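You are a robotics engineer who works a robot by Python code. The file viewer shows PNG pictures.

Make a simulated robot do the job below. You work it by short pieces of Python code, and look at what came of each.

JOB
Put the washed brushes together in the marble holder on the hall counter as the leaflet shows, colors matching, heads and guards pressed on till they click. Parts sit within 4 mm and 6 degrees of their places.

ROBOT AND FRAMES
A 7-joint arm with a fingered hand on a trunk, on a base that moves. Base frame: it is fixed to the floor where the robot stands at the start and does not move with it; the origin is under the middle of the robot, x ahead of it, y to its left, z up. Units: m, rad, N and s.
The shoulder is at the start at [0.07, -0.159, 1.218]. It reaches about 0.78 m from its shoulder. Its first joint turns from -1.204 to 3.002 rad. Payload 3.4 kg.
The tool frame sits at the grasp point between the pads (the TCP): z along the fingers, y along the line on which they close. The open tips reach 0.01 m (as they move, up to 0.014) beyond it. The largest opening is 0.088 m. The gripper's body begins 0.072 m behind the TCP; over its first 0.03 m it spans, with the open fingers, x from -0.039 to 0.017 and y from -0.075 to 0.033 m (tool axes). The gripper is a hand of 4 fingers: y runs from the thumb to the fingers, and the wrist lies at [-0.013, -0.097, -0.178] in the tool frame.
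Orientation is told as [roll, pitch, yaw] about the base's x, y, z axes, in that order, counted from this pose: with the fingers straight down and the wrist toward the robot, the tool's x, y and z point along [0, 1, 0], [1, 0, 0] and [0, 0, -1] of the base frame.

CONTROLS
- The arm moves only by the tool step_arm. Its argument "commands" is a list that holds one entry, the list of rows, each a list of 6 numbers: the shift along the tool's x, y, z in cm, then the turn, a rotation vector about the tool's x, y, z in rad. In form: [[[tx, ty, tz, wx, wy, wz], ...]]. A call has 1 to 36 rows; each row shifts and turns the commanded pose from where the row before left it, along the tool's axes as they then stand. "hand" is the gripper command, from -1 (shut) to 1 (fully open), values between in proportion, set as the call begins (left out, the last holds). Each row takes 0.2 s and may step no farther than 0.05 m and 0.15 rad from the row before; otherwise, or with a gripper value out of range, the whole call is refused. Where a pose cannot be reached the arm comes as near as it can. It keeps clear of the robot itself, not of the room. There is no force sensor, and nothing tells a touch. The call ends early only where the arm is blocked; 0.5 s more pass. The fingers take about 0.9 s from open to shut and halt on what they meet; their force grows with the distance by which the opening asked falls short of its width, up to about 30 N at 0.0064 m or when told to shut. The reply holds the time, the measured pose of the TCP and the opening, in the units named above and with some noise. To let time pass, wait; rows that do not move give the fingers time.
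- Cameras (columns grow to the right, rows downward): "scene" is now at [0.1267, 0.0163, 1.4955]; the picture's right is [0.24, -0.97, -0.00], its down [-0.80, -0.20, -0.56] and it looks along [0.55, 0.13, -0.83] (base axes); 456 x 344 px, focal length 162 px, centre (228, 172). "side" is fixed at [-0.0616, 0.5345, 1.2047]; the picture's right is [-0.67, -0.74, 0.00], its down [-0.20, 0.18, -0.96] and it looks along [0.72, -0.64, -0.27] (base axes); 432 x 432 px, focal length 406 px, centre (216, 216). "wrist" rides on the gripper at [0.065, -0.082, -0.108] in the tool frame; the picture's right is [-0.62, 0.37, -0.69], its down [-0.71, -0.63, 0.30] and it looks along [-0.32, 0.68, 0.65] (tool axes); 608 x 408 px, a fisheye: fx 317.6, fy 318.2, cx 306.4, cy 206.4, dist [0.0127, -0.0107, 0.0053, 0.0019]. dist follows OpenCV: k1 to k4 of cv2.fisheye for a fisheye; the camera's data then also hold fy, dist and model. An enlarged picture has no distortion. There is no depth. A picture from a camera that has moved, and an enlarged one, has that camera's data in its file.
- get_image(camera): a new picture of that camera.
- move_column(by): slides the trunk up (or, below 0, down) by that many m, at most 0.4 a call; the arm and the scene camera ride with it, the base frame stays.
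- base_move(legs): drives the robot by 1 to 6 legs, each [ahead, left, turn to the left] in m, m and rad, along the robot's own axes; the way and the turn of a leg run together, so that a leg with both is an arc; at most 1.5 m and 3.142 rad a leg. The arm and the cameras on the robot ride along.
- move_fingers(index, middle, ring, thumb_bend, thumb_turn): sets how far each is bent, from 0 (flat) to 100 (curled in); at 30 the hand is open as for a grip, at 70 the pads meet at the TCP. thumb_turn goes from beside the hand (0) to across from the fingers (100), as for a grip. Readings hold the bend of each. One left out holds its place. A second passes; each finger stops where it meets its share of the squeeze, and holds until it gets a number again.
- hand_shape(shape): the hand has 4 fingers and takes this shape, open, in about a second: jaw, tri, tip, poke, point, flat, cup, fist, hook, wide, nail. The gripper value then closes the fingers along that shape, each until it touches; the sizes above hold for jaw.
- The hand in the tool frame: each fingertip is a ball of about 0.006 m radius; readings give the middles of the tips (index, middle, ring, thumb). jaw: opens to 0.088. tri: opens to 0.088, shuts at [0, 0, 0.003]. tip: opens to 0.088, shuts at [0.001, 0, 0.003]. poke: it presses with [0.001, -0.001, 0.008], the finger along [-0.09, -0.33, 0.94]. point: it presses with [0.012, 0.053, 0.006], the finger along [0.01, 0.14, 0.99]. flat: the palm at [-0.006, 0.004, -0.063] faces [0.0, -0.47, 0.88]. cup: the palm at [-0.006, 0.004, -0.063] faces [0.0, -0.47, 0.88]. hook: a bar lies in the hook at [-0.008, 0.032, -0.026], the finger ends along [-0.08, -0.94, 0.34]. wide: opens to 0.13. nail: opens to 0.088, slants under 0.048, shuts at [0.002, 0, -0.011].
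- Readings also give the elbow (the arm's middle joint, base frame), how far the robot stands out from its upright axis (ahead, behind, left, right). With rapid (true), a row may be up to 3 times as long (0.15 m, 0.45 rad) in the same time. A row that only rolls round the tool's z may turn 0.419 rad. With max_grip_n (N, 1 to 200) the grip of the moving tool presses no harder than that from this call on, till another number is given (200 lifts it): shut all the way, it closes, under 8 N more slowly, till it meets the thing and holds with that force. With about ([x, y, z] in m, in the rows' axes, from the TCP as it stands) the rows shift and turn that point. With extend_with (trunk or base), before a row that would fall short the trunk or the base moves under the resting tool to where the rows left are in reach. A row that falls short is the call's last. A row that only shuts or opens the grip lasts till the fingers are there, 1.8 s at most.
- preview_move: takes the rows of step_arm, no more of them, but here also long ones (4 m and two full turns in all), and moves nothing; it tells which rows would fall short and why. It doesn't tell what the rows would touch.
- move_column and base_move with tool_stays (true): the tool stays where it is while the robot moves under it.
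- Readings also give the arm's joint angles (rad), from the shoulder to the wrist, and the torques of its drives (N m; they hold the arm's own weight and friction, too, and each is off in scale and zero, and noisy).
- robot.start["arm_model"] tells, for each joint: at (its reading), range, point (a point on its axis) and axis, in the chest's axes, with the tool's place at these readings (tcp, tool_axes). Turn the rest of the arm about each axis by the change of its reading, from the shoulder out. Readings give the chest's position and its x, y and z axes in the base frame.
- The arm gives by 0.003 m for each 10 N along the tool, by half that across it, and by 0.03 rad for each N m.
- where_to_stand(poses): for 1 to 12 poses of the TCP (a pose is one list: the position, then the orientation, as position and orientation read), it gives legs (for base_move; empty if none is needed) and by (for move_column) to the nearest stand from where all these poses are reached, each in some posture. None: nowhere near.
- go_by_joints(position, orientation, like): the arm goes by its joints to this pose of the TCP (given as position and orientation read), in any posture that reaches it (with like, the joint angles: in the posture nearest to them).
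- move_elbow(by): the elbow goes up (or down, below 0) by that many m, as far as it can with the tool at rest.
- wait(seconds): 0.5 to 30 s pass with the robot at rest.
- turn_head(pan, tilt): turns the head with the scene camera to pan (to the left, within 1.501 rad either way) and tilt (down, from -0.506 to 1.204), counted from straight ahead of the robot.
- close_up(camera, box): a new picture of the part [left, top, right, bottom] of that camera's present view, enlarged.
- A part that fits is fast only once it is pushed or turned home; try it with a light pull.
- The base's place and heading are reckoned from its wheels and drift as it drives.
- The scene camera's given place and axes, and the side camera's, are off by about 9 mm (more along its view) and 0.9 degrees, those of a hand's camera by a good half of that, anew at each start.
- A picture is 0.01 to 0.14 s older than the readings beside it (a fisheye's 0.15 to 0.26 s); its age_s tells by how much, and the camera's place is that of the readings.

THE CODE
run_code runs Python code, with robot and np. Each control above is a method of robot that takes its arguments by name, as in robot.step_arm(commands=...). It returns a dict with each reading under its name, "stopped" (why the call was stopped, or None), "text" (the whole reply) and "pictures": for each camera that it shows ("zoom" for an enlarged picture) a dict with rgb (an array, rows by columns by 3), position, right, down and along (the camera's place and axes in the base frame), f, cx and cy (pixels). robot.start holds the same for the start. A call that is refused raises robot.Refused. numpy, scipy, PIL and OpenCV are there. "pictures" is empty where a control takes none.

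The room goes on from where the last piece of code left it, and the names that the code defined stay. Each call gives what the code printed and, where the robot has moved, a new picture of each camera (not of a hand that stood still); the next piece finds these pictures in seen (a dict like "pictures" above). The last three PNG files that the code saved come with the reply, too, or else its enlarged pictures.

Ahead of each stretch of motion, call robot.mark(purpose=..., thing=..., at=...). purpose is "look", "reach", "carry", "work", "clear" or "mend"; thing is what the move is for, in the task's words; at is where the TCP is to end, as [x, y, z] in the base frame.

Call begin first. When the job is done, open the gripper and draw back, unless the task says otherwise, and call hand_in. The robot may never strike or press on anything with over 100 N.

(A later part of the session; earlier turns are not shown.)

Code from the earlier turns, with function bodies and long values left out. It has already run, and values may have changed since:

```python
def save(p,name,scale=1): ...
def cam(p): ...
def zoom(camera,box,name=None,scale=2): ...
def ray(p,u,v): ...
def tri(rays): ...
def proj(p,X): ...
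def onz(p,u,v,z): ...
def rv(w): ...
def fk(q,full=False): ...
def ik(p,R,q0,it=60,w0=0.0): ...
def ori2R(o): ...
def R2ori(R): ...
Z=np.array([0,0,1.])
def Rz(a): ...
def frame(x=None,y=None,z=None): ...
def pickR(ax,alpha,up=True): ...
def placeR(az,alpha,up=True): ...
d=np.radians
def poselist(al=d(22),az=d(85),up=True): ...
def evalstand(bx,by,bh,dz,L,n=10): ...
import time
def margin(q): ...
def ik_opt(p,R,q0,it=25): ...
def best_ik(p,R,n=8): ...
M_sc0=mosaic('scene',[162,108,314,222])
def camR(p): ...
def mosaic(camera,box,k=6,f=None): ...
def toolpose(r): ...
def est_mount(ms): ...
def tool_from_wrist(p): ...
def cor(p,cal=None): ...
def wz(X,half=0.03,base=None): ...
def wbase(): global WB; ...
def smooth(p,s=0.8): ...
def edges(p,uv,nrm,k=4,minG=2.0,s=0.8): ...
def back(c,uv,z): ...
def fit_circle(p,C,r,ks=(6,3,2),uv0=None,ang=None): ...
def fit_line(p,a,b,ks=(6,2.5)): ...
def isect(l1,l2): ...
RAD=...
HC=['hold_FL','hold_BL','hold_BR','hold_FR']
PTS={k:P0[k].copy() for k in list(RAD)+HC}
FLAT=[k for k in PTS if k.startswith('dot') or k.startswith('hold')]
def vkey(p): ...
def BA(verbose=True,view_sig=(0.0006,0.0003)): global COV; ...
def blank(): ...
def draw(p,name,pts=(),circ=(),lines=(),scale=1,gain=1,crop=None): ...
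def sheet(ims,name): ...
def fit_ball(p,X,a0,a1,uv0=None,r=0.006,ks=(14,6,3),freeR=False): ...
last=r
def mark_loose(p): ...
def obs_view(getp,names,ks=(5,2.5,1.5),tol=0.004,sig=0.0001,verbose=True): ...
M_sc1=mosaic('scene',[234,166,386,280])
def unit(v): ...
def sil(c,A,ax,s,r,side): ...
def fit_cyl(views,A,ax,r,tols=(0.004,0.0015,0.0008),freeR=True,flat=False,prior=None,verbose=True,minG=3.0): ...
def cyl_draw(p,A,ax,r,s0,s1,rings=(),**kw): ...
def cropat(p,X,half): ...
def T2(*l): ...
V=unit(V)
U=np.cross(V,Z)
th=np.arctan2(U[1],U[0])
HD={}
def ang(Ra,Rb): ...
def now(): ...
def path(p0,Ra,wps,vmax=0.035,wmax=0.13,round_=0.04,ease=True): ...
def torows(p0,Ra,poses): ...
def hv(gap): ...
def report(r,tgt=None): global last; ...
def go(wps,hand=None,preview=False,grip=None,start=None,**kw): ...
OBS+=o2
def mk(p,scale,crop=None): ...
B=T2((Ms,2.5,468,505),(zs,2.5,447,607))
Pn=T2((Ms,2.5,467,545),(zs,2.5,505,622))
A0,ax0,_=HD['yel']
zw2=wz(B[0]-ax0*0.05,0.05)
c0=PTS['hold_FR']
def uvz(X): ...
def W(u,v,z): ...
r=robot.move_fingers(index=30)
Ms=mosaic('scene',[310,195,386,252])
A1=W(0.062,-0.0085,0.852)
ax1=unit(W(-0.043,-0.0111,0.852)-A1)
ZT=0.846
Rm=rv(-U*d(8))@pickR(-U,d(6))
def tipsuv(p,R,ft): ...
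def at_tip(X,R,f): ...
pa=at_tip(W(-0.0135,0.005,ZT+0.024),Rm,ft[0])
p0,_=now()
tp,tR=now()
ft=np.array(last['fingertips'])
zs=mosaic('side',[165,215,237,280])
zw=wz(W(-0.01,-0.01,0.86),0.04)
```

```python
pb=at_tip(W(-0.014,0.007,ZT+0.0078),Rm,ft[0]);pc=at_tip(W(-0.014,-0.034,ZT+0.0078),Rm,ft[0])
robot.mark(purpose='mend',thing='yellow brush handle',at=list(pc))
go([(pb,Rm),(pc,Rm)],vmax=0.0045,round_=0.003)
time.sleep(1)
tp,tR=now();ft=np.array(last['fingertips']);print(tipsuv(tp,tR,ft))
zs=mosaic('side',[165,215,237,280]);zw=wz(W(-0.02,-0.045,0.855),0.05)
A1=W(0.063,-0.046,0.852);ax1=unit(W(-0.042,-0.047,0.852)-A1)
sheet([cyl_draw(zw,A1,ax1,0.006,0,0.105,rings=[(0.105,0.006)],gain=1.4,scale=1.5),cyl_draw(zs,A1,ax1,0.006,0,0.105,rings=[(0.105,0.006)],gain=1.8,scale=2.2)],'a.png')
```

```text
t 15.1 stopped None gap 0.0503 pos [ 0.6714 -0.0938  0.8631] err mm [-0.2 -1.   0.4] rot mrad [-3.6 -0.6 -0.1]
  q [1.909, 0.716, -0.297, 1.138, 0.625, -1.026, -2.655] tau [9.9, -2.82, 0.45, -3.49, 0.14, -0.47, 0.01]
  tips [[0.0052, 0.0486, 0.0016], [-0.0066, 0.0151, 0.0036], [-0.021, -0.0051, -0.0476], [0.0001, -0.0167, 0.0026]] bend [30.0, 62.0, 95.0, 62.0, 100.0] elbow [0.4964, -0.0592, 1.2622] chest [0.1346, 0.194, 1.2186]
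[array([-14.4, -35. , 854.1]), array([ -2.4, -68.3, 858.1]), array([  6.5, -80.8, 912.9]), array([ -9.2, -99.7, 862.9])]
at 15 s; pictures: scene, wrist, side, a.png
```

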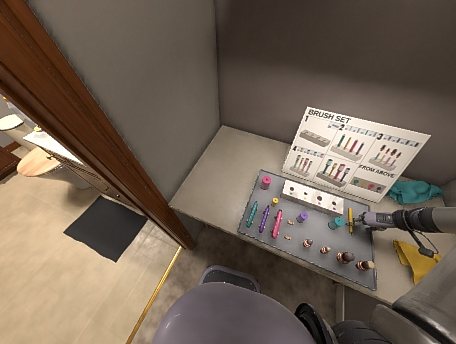

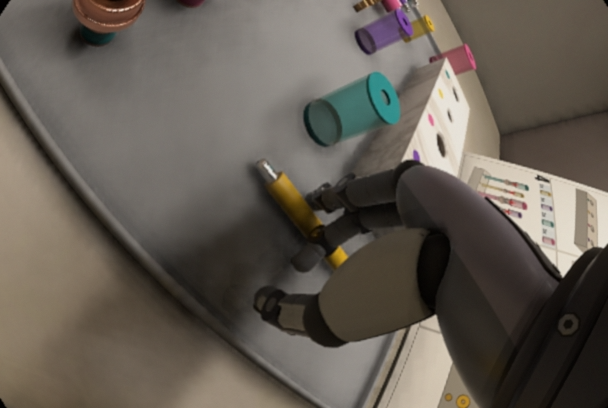

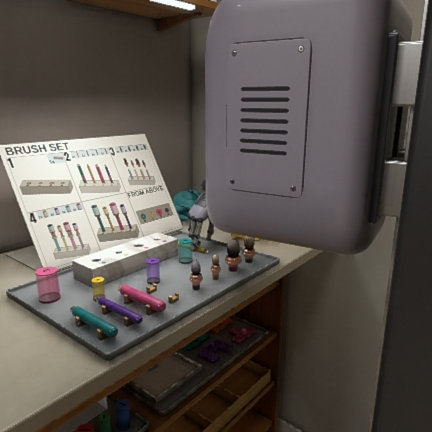

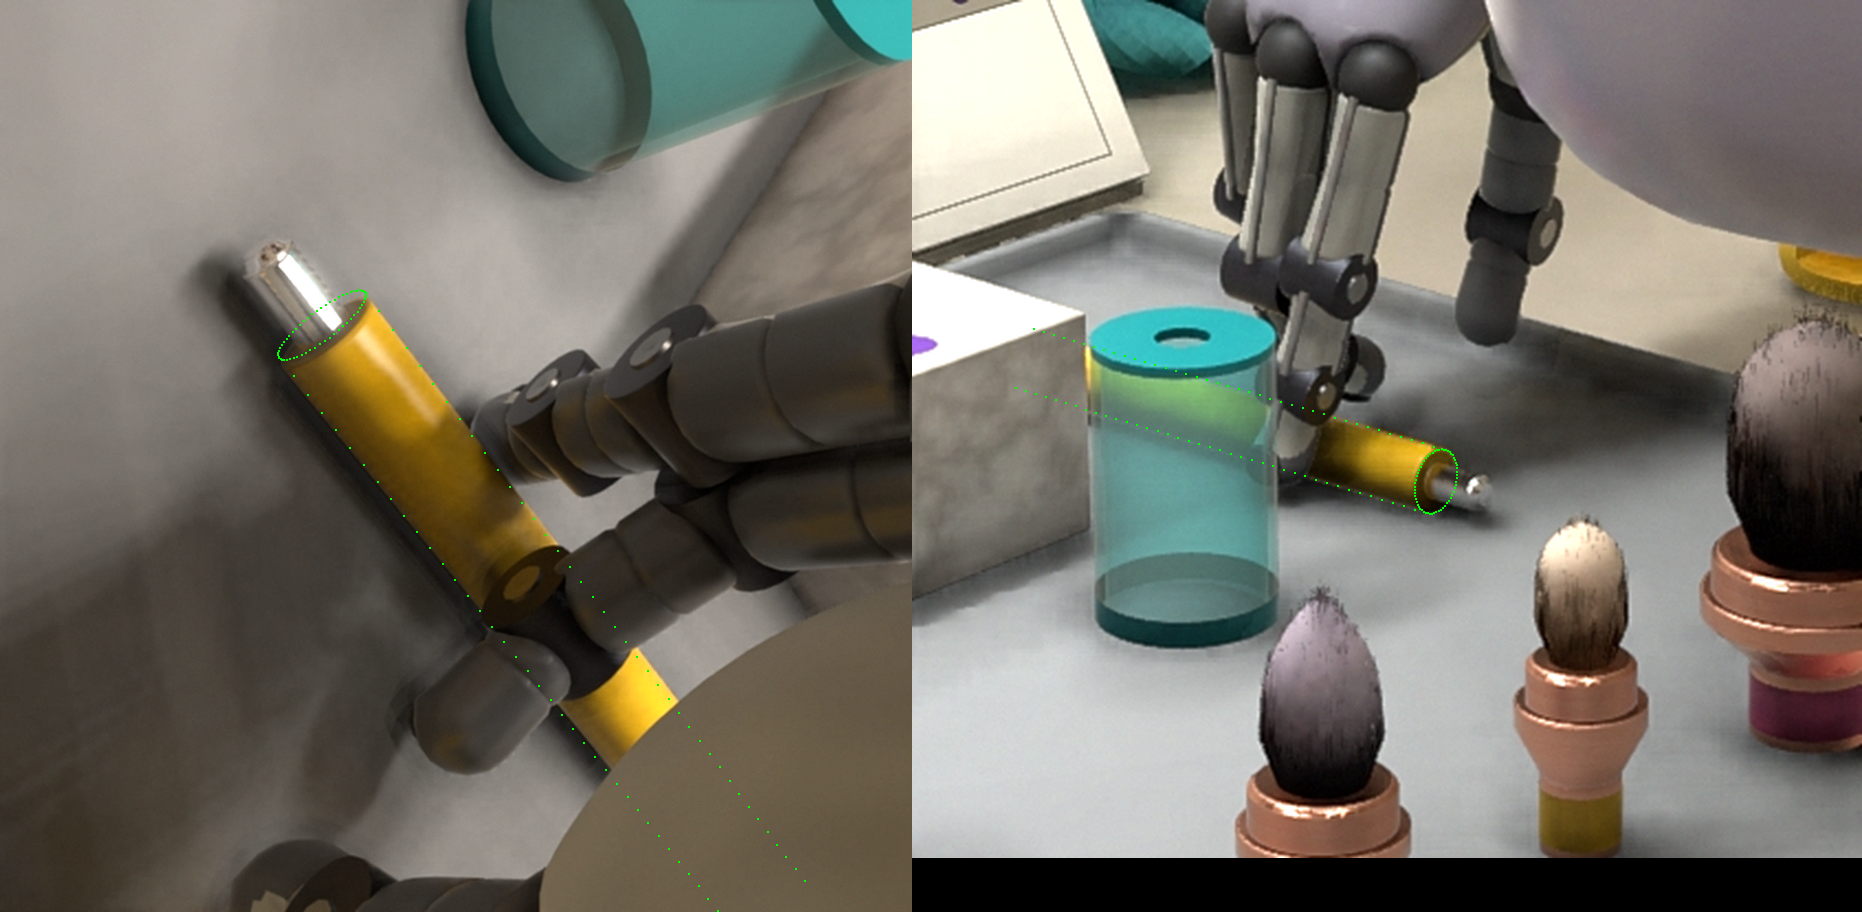

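```python
s=np.linspace(0.055,0.1,20)
A1,ax1,_=fit_cyl([(zw,np.linspace(0.085,0.101,14),(1,-1)),(zw,np.linspace(0.05,0.057,6),(1,-1)),(zs,np.linspace(0.087,0.1,10),(1,-1))],A1+U*0.001,ax1,0.006,tols=(0.0015,0.001),flat=True,freeR=False)
print(uvz(A1),uvz(A1+ax1*0.105))
Ry=pickR(ax1,d(6));Py=A1+ax1*0.0905
tp,tR=now()
robot.mark(purpose='reach',thing='yellow brush handle',at=[Py[0],Py[1],0.856])
go([(tp+Z*0.019+V*0.003,tR)],vmax=0.008,ease=False)
tp,tR=now();t1=Py.copy();t1[2]=0.874
go([(t1,Ry)],hand=hv(0.027),vmax=0.01)
tp,tR=now();ft=np.array(last['fingertips']);print(tipsuv(tp,tR,ft))
zs=mosaic('side',[165,215,237,280]);zw=wz(Py,0.05);Ms=mosaic('scene',[310,195,386,252])
sheet([cyl_draw(zw,A1,ax1,0.006,0,0.105,rings=[(0.105,0.006)],gain=1.4,scale=1.5),cyl_draw(zs,A1,ax1,0.006,0,0.105,rings=[(0.105,0.006)],gain=1.8,scale=2.2)],'a.png')
```

```text
cyl [ 0.7387 -0.0477  0.8522] [-0.9891 -0.1471 -0.    ] 0.006 sd [0.22 0.11 2.39 1.   0.01] res mm [('wri', 14, 0.14, 0.14), ('wri', 14, -0.09, 0.1), ('wri', 6, -0.12, 0.12), ('sid', 10, -0.16, 0.16), ('sid', 10, 0.23, 0.23)]
[ 64.  -47.1 852.2] [-41.  -47.1 852.2]
t 16.5 stopped None gap 0.0503 pos [ 0.6718 -0.0906  0.883 ] err mm [0.8 0.2 0.8] rot mrad [ 0.5 -0.1 -1.4]
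  q [1.99, 0.702, -0.335, 1.19, 0.604, -1.028, -2.639] tau [9.66, -4.33, 0.72, -3.59, 0.22, -0.46, 0.05]
  tips [[0.0052, 0.0486, 0.0016], [-0.0066, 0.0151, 0.0036], [-0.021, -0.0051, -0.0476], [0.0001, -0.0167, 0.0026]] bend [30.0, 62.0, 95.0, 62.0, 100.0] elbow [0.4973, -0.0571, 1.2781] chest [0.1346, 0.194, 1.2186]
t 18.3 stopped None gap 0.0272 pos [ 0.6487 -0.0598  0.8727] err mm [-0.5  1.2 -1.3] rot mrad [-1.4  1.5 -0.2]
  q [1.997, 0.761, -0.274, 1.265, 0.62, -1.054, -2.684] tau [8.58, -3.61, 1.51, -3.38, 0.21, -0.53, 0.08]
  tips [[0.0065, 0.0196, 0.0028], [-0.0071, 0.0196, 0.0026], [-0.021, -0.0051, -0.0476], [0.0003, -0.0207, 0.0031]] bend [57.0, 57.0, 95.0, 58.0, 100.0] elbow [0.4861, -0.072, 1.2746] chest [0.1346, 0.194, 1.2186]
[array([-33. , -26.2, 869.2]), array([-19.5, -26.2, 870.8]), array([-10.8, -50.9, 922.2]), array([-26.8, -66.5, 869.6])]
at 18 s; pictures: scene, wrist, side, a.png
```

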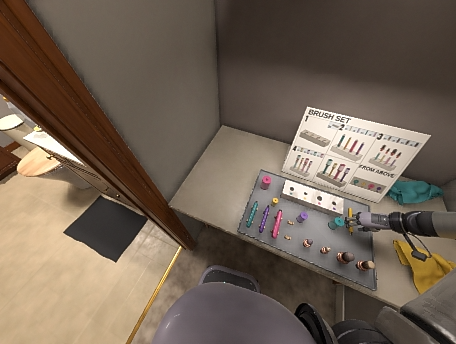

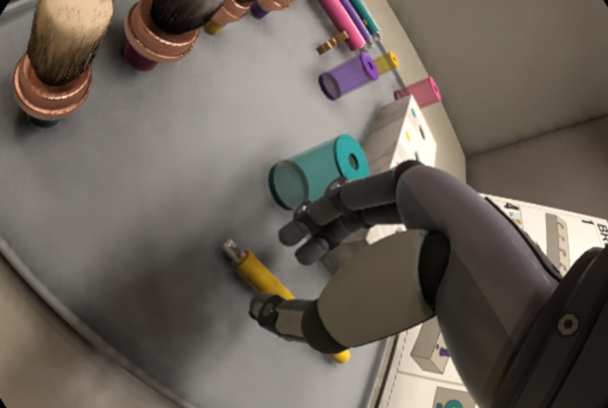

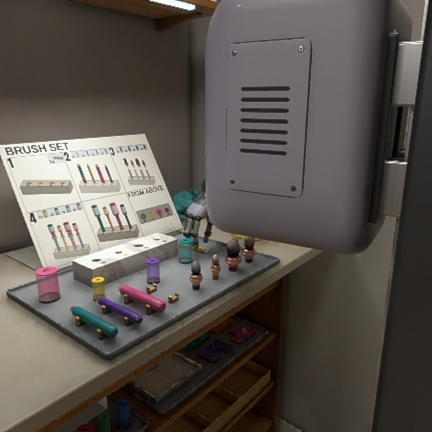

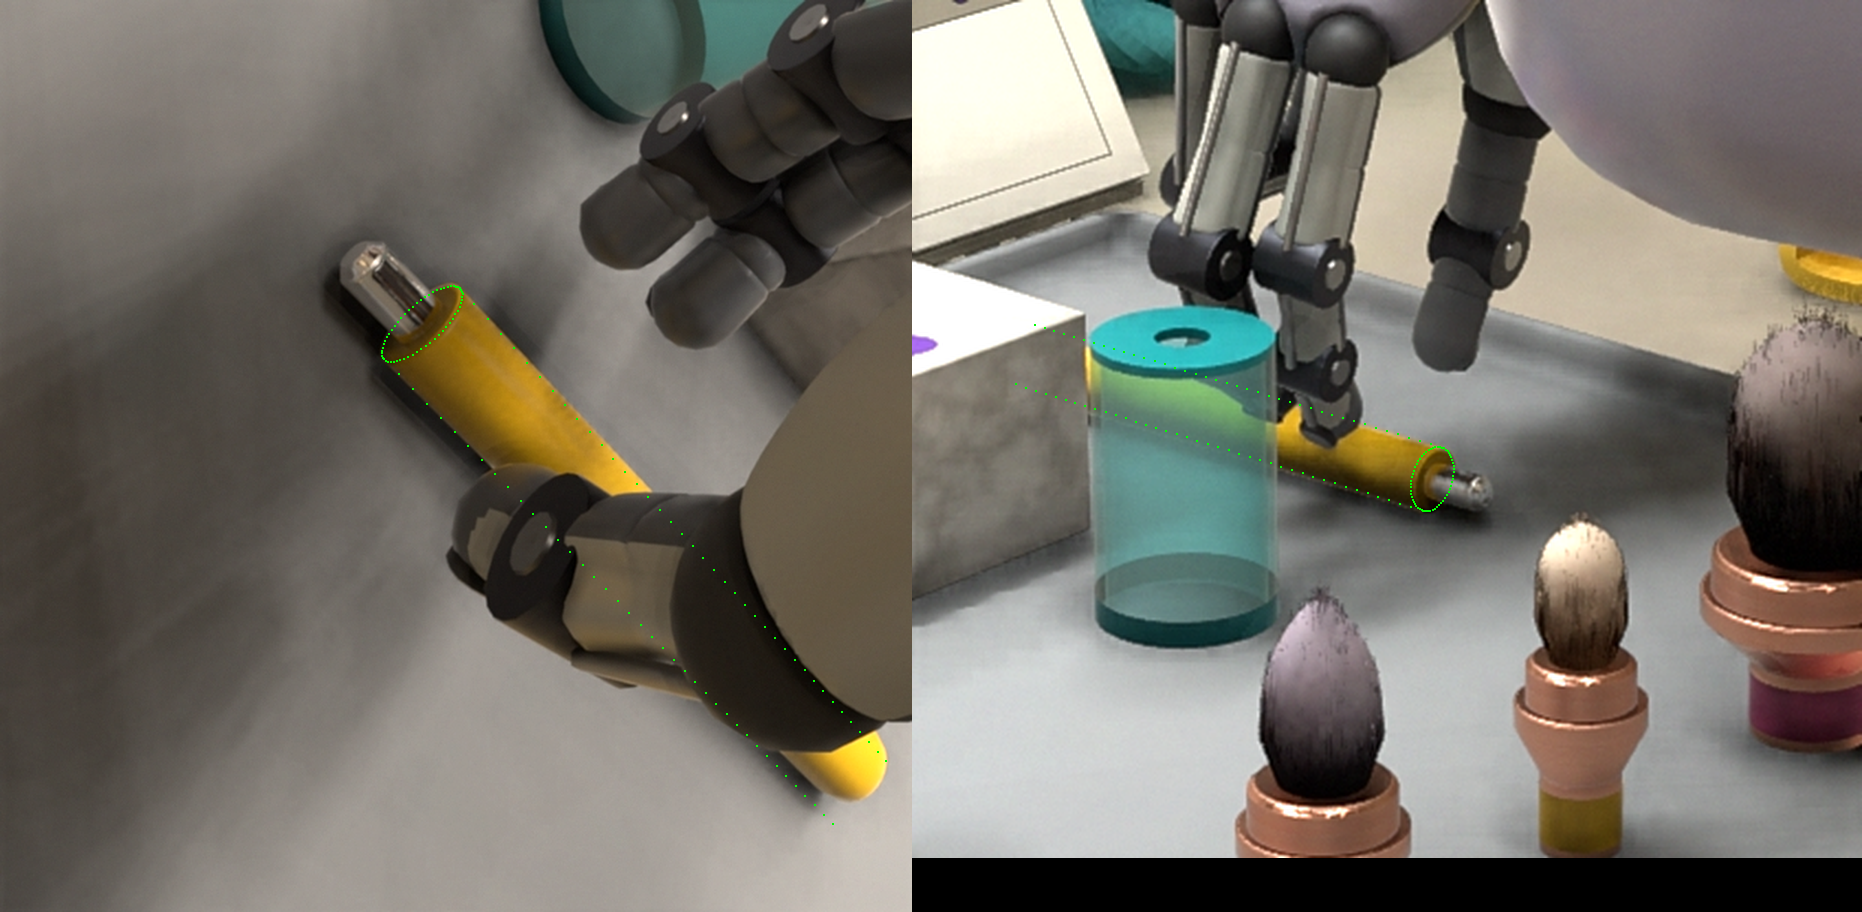

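```python
def grip(hand,n=None,rows=1):
    a={} if n is None else {'max_grip_n':n}
    r=robot.step_arm(commands=[[[0,0,0,0,0,0]]*rows],hand=hand,**a);return report(r)
t1=Py-V*0.0003;t1[2]=0.8560
go([(t1,Ry)],vmax=0.006)
grip(-1,12)
tp,tR=now();ft=np.array(last['fingertips']);print(tipsuv(tp,tR,ft))
zs=mosaic('side',[165,215,237,280]);zw=wz(Py,0.05)
sheet([cyl_draw(zw,A1,ax1,0.006,0,0.105,rings=[(0.105,0.006)],gain=1.4,scale=1.5),cyl_draw(zs,A1,ax1,0.006,0,0.105,rings=[(0.105,0.006)],gain=1.8,scale=2.2)],'a.png')
```

```text
t 19.8 stopped None gap 0.0272 pos [ 0.6493 -0.0616  0.856 ] err mm [-0.  -0.3 -0. ] rot mrad [-0.9  2.2  1.6]
  q [1.925, 0.777, -0.229, 1.222, 0.625, -1.051, -2.697] tau [8.6, -2.96, 1.17, -2.84, 0.25, -0.36, -0.01]
  tips [[0.0065, 0.0196, 0.0028], [-0.0071, 0.0196, 0.0026], [-0.021, -0.0051, -0.0476], [0.0003, -0.0207, 0.0031]] bend [57.0, 57.0, 95.0, 58.0, 100.0] elbow [0.4882, -0.0691, 1.2605] chest [0.1346, 0.1939, 1.2186]
t 21.3 stopped None gap 0.0081 pos [ 0.6493 -0.0617  0.8561]
  q [1.925, 0.777, -0.229, 1.22, 0.625, -1.051, -2.695] tau [9.25, -3.34, 1.11, -2.83, 0.21, -0.43, 0.06]
  tips [[0.0071, 0.0098, 0.0027], [-0.0067, 0.0096, 0.0035], [-0.0209, -0.0064, -0.048], [0.0002, -0.0088, 0.001]] bend [67.0, 66.0, 97.0, 66.0, 100.0] elbow [0.4882, -0.0691, 1.2605] chest [0.1345, 0.1939, 1.2186]
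[array([-33.3, -38.1, 852.7]), array([-19.5, -38.2, 853.3]), array([-10.6, -54.2, 906. ]), array([-26.6, -56.7, 855.1])]
at 21 s; pictures: scene, wrist, side, a.png
```

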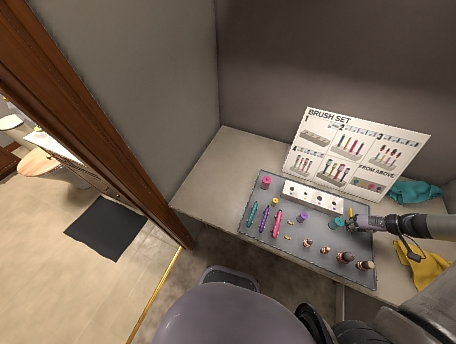

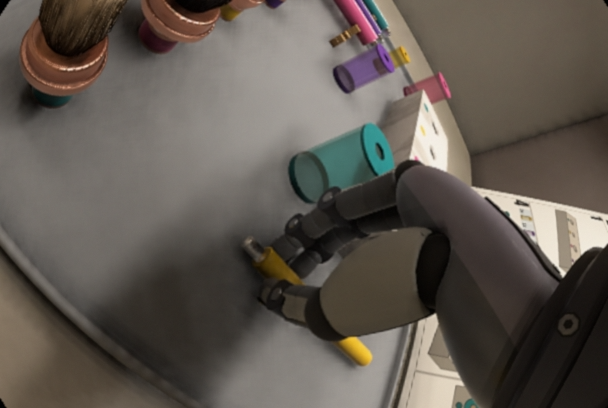

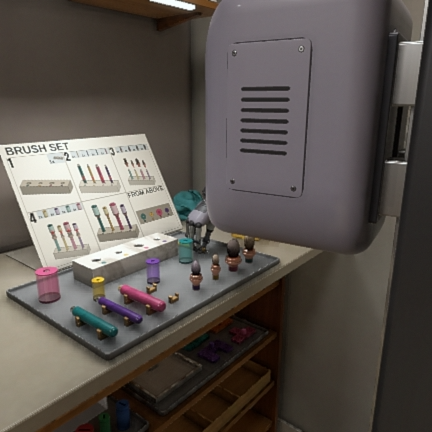

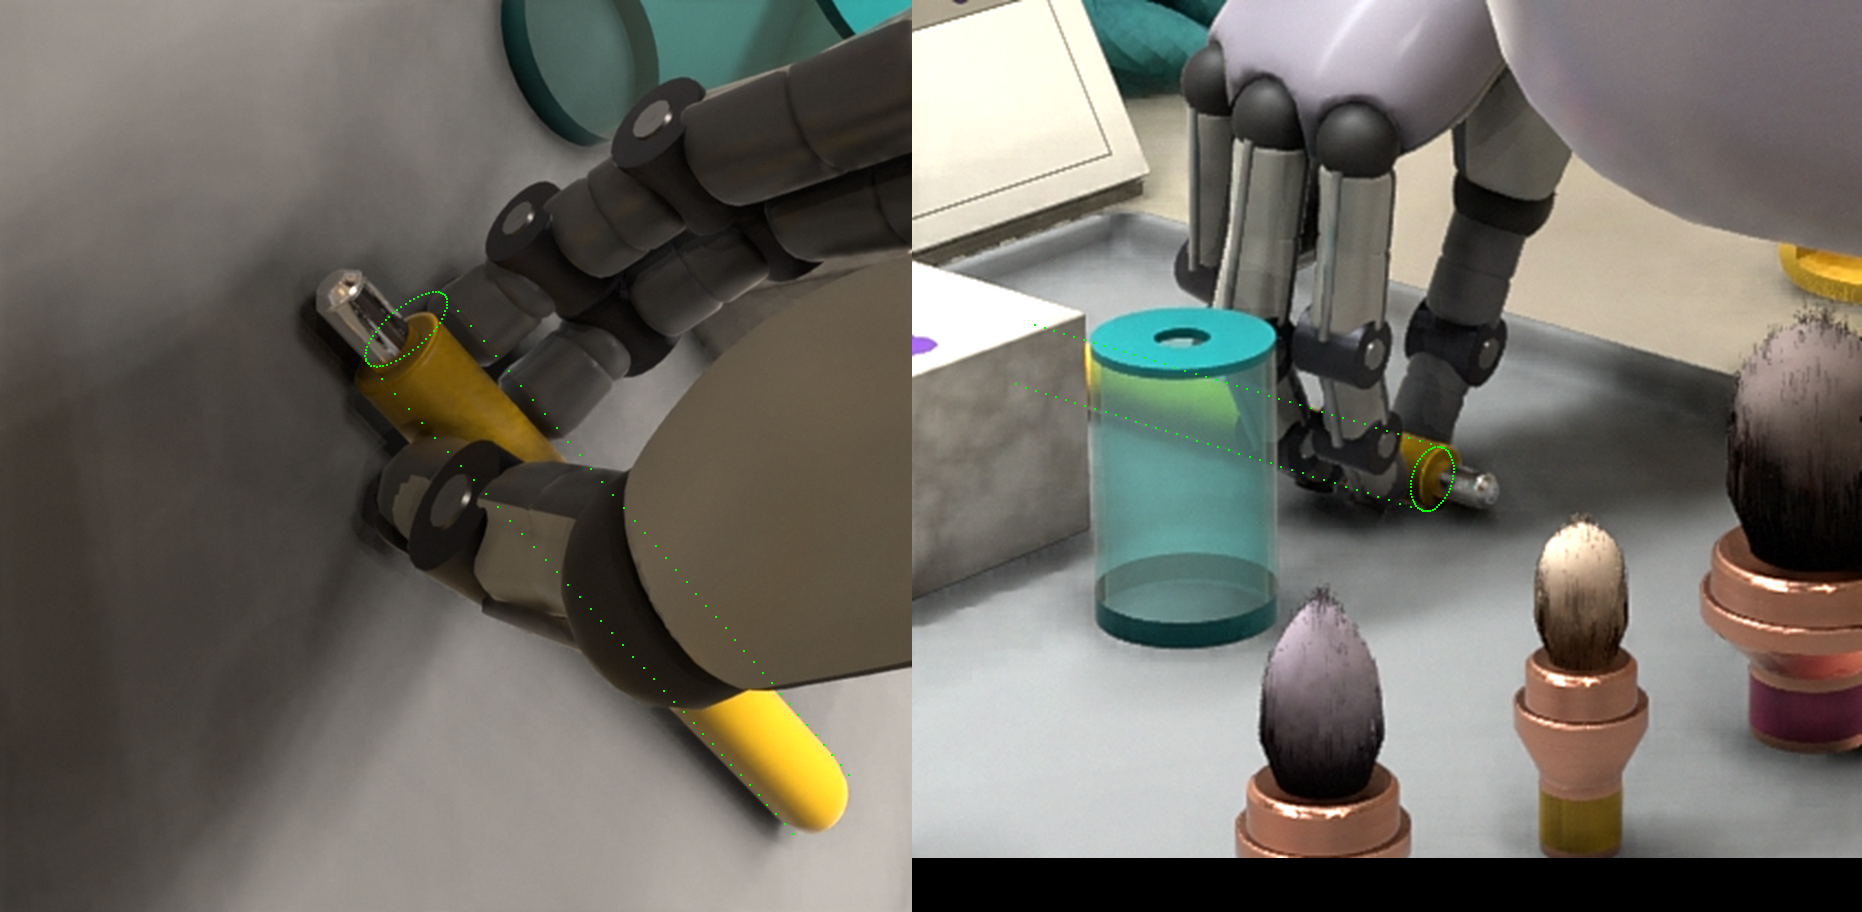

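```python
hy=PTS['dot_yel']+U*0.0245
robot.mark(purpose='carry',thing='yellow brush handle',at=list(hy+Z*0.06))
tp,tR=now();Ah=(A1-tp)@tR;axh=ax1@tR
go([(tp+Z*0.02,tR),(tp+Z*0.075,tR)],vmax=0.02)
tp,tR=now();ft=np.array(last['fingertips'])
A1=tp+tR@Ah;ax1=tR@axh
zs=mosaic('side',[165,180,237,250]);zw=wz(A1+ax1*0.06,0.075);Ms=mosaic('scene',[335,190,411,247])
sheet([cyl_draw(zw,A1,ax1,0.006,0,0.105,rings=[(0.105,0.006)],gain=1.4,scale=1.2),cyl_draw(zs,A1,ax1,0.006,0,0.105,rings=[(0.105,0.006)],gain=1.8,scale=1.6),cyl_draw(Ms,A1,ax1,0.006,0,0.105,rings=[(0.105,0.006)],gain=1.4,scale=2,crop=[100,0,350,344])],'a.png')
```

```text
t 23.0 stopped None gap 0.0062 pos [ 0.6493 -0.062   0.9311] err mm [-0.1 -0.3 -0.1] rot mrad [ 1.4  1.3 -1.7]
  q [2.22, 0.716, -0.41, 1.372, 0.579, -1.103, -2.634] tau [9.13, -6.2, 1.08, -3.32, 0.2, -0.52, 0.09]
  tips [[0.0071, 0.0098, 0.0027], [-0.0067, 0.0096, 0.0035], [-0.0218, -0.0039, -0.0536], [0.0016, -0.0091, 0.0023]] bend [66.0, 67.0, 100.0, 68.0, 100.0] elbow [0.4734, -0.0639, 1.3201] chest [0.1353, 0.1938, 1.216]
at 23 s; pictures: scene, wrist, side, a.png
```

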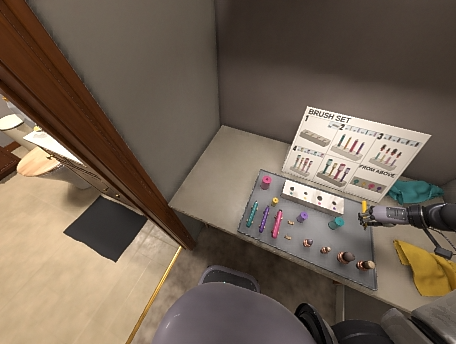

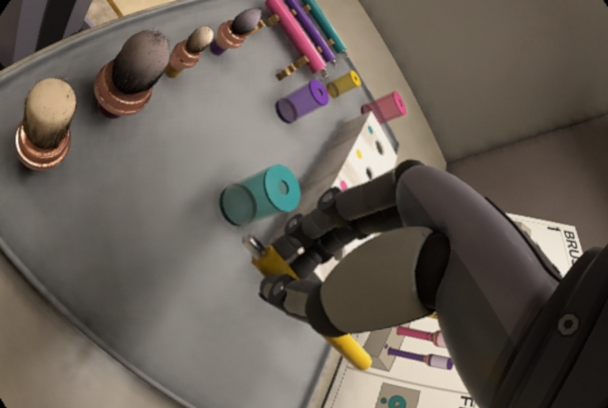

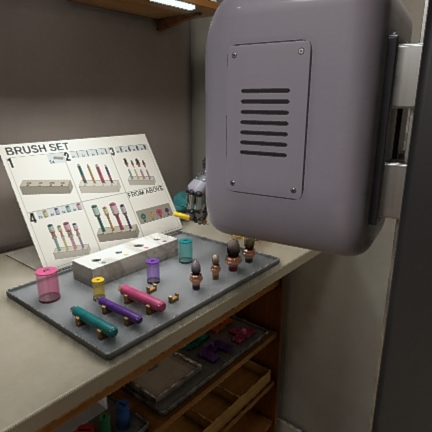

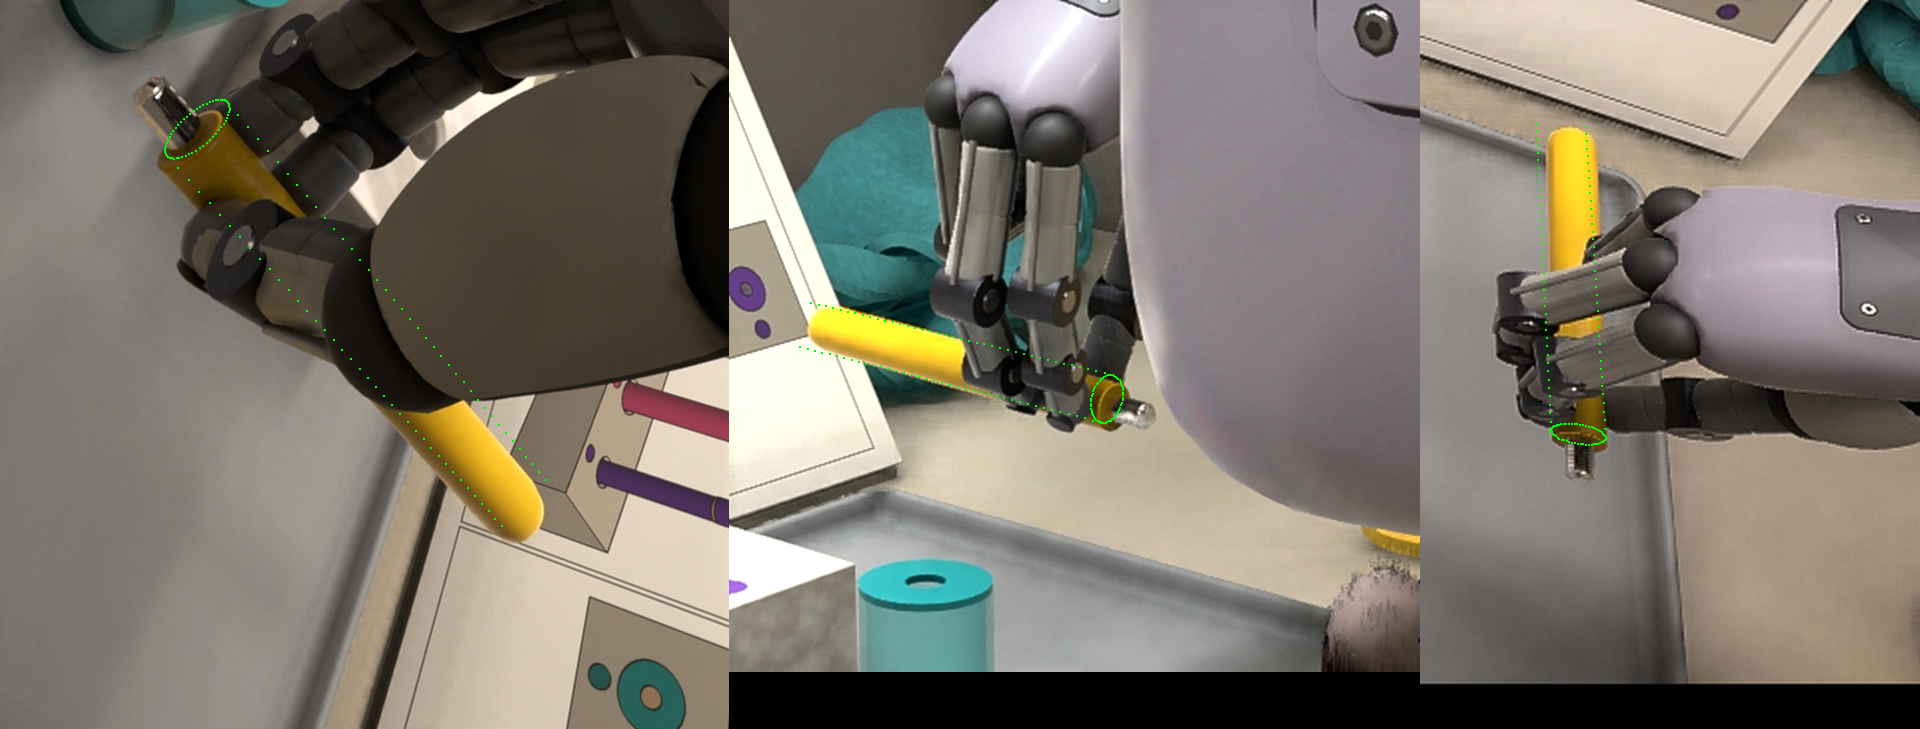

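```python
A2,ax2,_=fit_cyl([(zw,np.linspace(0.008,0.03,14),(1,-1)),(zw,np.linspace(0.096,0.102,6),(1,-1)),(zs,np.linspace(0.008,0.05,20),(1,-1)),(Ms,np.linspace(0.008,0.035,12),(1,-1))],A1,ax1,0.006,tols=(0.003,0.0015,0.001),freeR=False)
Ah=(A2-tp)@tR;axh=ax2@tR;print('in hand',np.round(Ah,4),np.round(axh,4),'at grip',np.round(Ah+axh*0.09,4))
OBS+=obs_view(wz,list(PTS),tol=0.002)
BA(4)
def holder_frame():
    global U,V,th,ZH
    V=unit(np.r_[(PTS['dot_teal']-PTS['dot_pur'])[:2],0]);U=np.cross(V,Z);th=np.arctan2(U[1],U[0]);ZH=np.mean([PTS[k][2] for k in FLAT])
holder_frame()
HR={'teal':.008,'yel':.006,'pink':.0095,'pur':.007}
for n in HR:
    for p in(M_sc0,M_sc1):
        C=PTS['dot_'+n]+U*0.0245
        o=fit_circle(p,C-Z*0.0015,HR[n]+0.0007,ks=(3,1.5,1.5));dd=o[1]-PTS['dot_'+n]
        print(n,p['cam'],'du,dv',np.round([dd@U*1e3,dd@V*1e3],2),'r',round(o[2]*1e3,2),round(o[3],2))
zh=mosaic('side',[85,228,175,265]);draw(zh,'a.png',circ=[(PTS['dot_'+n]+U*0.0245,HR[n]+0.0025,Z) for n in HR],scale=3)
```

```text
cyl [ 0.7391 -0.0508  0.9271] [-0.9915 -0.1285 -0.0185] 0.00603 sd [0.05 0.06 1.48 2.04 0.01] res mm [('wri', 14, 0.04, 0.04), ('wri', 14, -0.07, 0.08), ('wri', 6, -0.0, 0.02), ('wri', 6, 0.01, 0.01), ('sid', 19, 0.38, 0.38), ('sid', 20, 0.02, 0.05), ('sce', 12, -0.59, 0.59), ('sce', 12, -0.11, 0.19)]
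in hand [-0.0896 -0.0021  0.0131] [ 0.9964  0.0189 -0.0827] at grip [ 0.0001 -0.0004  0.0057]
got [] rejected ['dot_teal', 'dot_yel', 'dot_pink', 'dot_pur', 'g_pink', 'g_yel', 'g_pur', 'g_teal', 'hold_FL', 'hold_BL', 'hold_BR', 'hold_FR']
wrist [ 1.1 -3.7  2.   6.2 -3.1  0.1] sd [3.3 1.5 2.6 0.4 0.7 0.9] rms px 2.36
scene [ 11.7  -1.6 -17.   -8.7   4.7   3.7] sd [3.4 3.7 3.2 2.8 2.9 3.1] rms px 0.16
side [-3.3  4.4 -2.8  2.9  1.6 -2.8] sd [2.1 3.6 2.3 3.6 2.  4.6] rms px 0.15
scene0 [ 12.3   0.6 -16.6  -8.    8.9   0.6] sd [4.1 4.  3.2 3.5 3.2 3.4] rms px 0.1
dot_teal [0.6493 0.1908 0.8882] [1.2 1.6 0.8]
dot_yel [0.6576 0.1354 0.8881] [1.  1.4 0.8]
dot_pink [0.6659 0.08   0.8881] [0.8 1.1 0.8]
dot_pur [0.6743 0.0246 0.8882] [0.6 0.9 0.8]
view noise [0.27 0.15 0.07 0.21 0.22 0.1 ]
bad []
teal scene0 du,dv [24.23 -0.15] r 8.97 0.12
teal scene du,dv [24.31  0.15] r 9.06 0.11
yel scene0 du,dv [24.29 -0.05] r 6.68 0.12
yel scene du,dv [24.38  0.21] r 6.77 0.11
pink scene0 du,dv [24.3   0.04] r 10.37 0.11
pink scene du,dv [24.38  0.27] r 10.44 0.11
pur scene0 du,dv [24.35  0.09] r 7.79 0.11
pur scene du,dv [24.38  0.28] r 7.82 0.12
at 23 s; pictures: a.png
```

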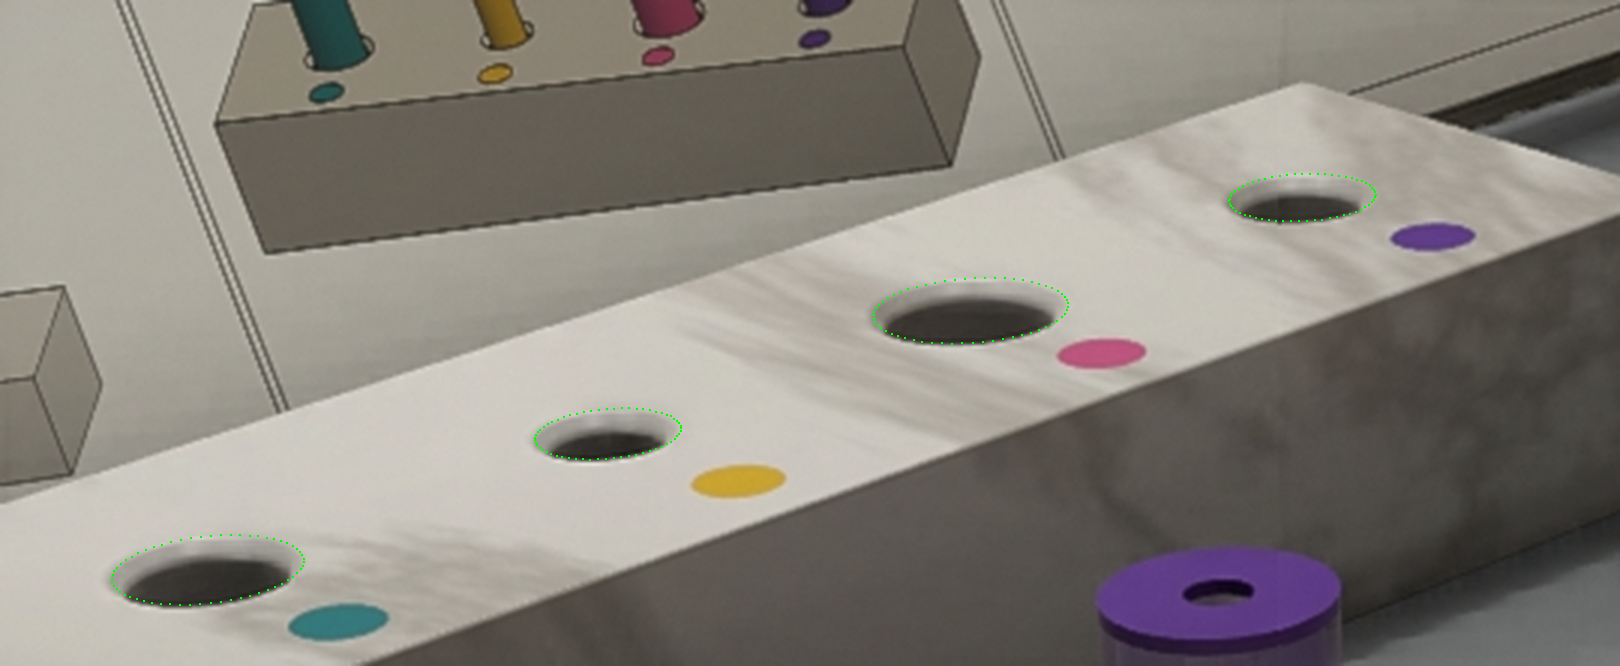

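```python
HOLE=lambda n:np.r_[(PTS['dot_'+n]+U*0.0246)[:2],ZH]
wbase();z1=wz(PTS['g_teal'],0.03);z2=wz(PTS['dot_teal'],0.05);tp,tR=now();z3=wz(tp,0.025)
sheet([draw(z,None,circ=[(PTS[k],RAD[k],Z) for k in RAD],pts=[PTS[k] for k in HC]) for z in(z1,z2)]+[draw(z3,None,circ=[(tp+tR@f,0.006,None) for f in ft],gain=1.7)],'a.png')
print(WB['position'],z1['position'])
for k,z in(('g_teal',z1),('dot_teal',z2),('dot_yel',z2)):
    o=fit_circle(z,PTS[k],RAD[k],ks=(20,6,2.5));print(k,None if o is None else (np.round(o[1]-PTS[k],4),o[2:]))
```

```text
[ 0.5858 -0.155   1.0314] [ 0.5858 -0.155   1.0314]
g_teal (array([0.0018, 0.0014, 0.    ]), (np.float64(0.0161656652841044), np.float64(0.19534381713816706), np.float64(0.5)))
dot_teal (array([-0.0016, -0.0017,  0.    ]), (np.float64(0.005884629587057605), np.float64(0.7675503494405918), np.float64(0.625)))
dot_yel None
at 23 s; pictures: a.png
```

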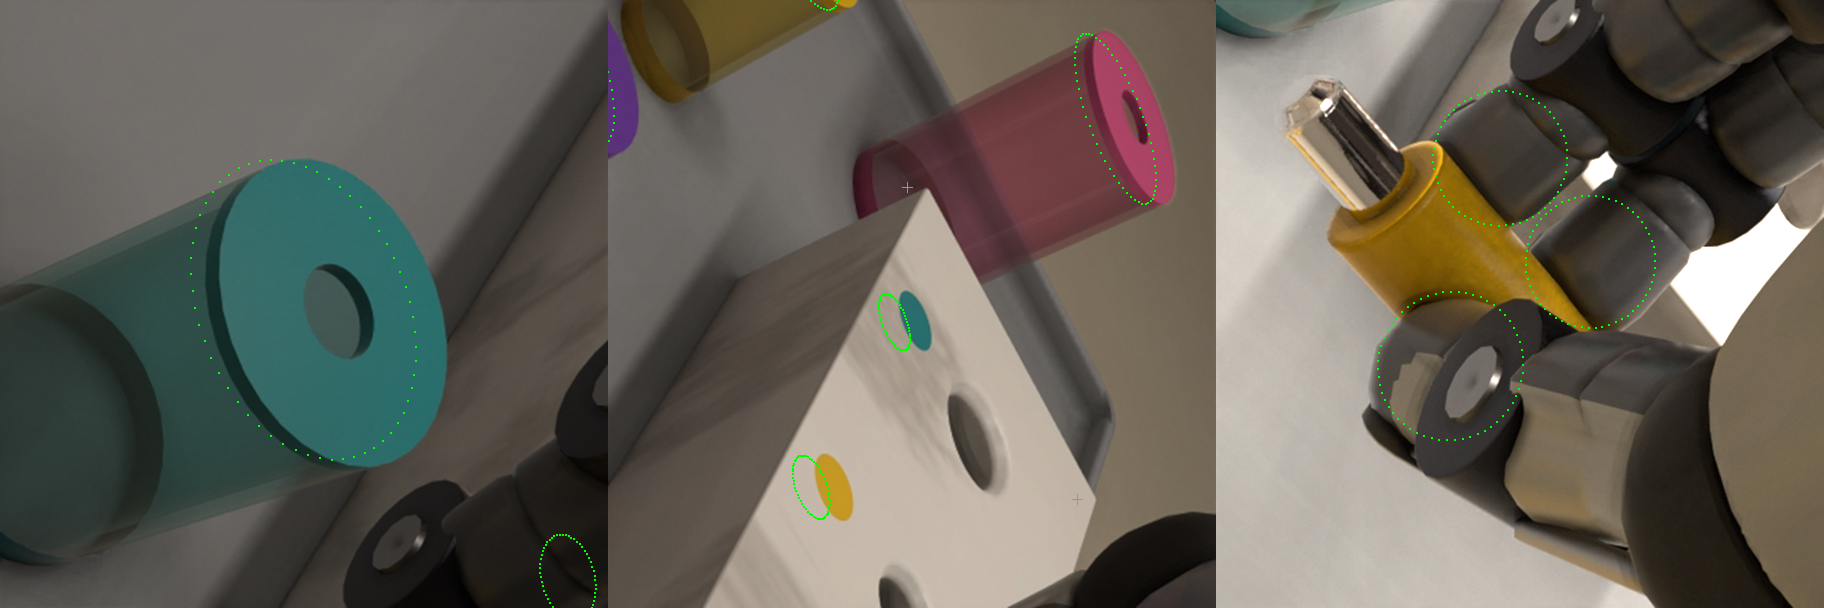

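```python
r=robot.wait(seconds=0.5);tp,tR=report(r);ft=np.array(r['fingertips'])
z1=wz(PTS['g_teal'],0.03);z2=wz(PTS['dot_teal'],0.05);z3b=wz(tp,0.025)
sheet([draw(z,None,circ=[(PTS[k],RAD[k],Z) for k in RAD],pts=[PTS[k] for k in HC]) for z in(z1,z2)]+[draw(z3b,None,circ=[(tp+tR@f,0.006,None) for f in ft],gain=1.7)],'a.png')
o3=obs_view(wz,list(PTS),tol=0.004)
```

```text
t 23.5 stopped None gap 0.0062 pos [ 0.6495 -0.0621  0.9312]
  q [2.22, 0.714, -0.412, 1.37, 0.579, -1.103, -2.634] tau [8.42, -5.83, 1.39, -3.62, 0.28, -0.45, 0.05]
  tips [[0.0071, 0.0098, 0.0027], [-0.0067, 0.0096, 0.0035], [-0.0218, -0.0039, -0.0536], [0.0016, -0.0091, 0.0023]] bend [66.0, 67.0, 100.0, 68.0, 100.0] elbow [0.4734, -0.0639, 1.3201] chest [0.1353, 0.1938, 1.216]
got [('dot_teal', [1.8, 1.4]), ('dot_yel', [1.8, 1.4]), ('g_pink', [2.0, 1.5]), ('g_yel', [1.9, 1.4]), ('g_pur', [1.8, 1.4]), ('g_teal', [1.6, 1.3]), ('hold_FL', [1.8, 1.4]), ('hold_BL', [1.8, 1.4])] rejected ['dot_pink', 'dot_pur', 'hold_BR', 'hold_FR']
at 23 s; pictures: scene, wrist, side, a.png
```

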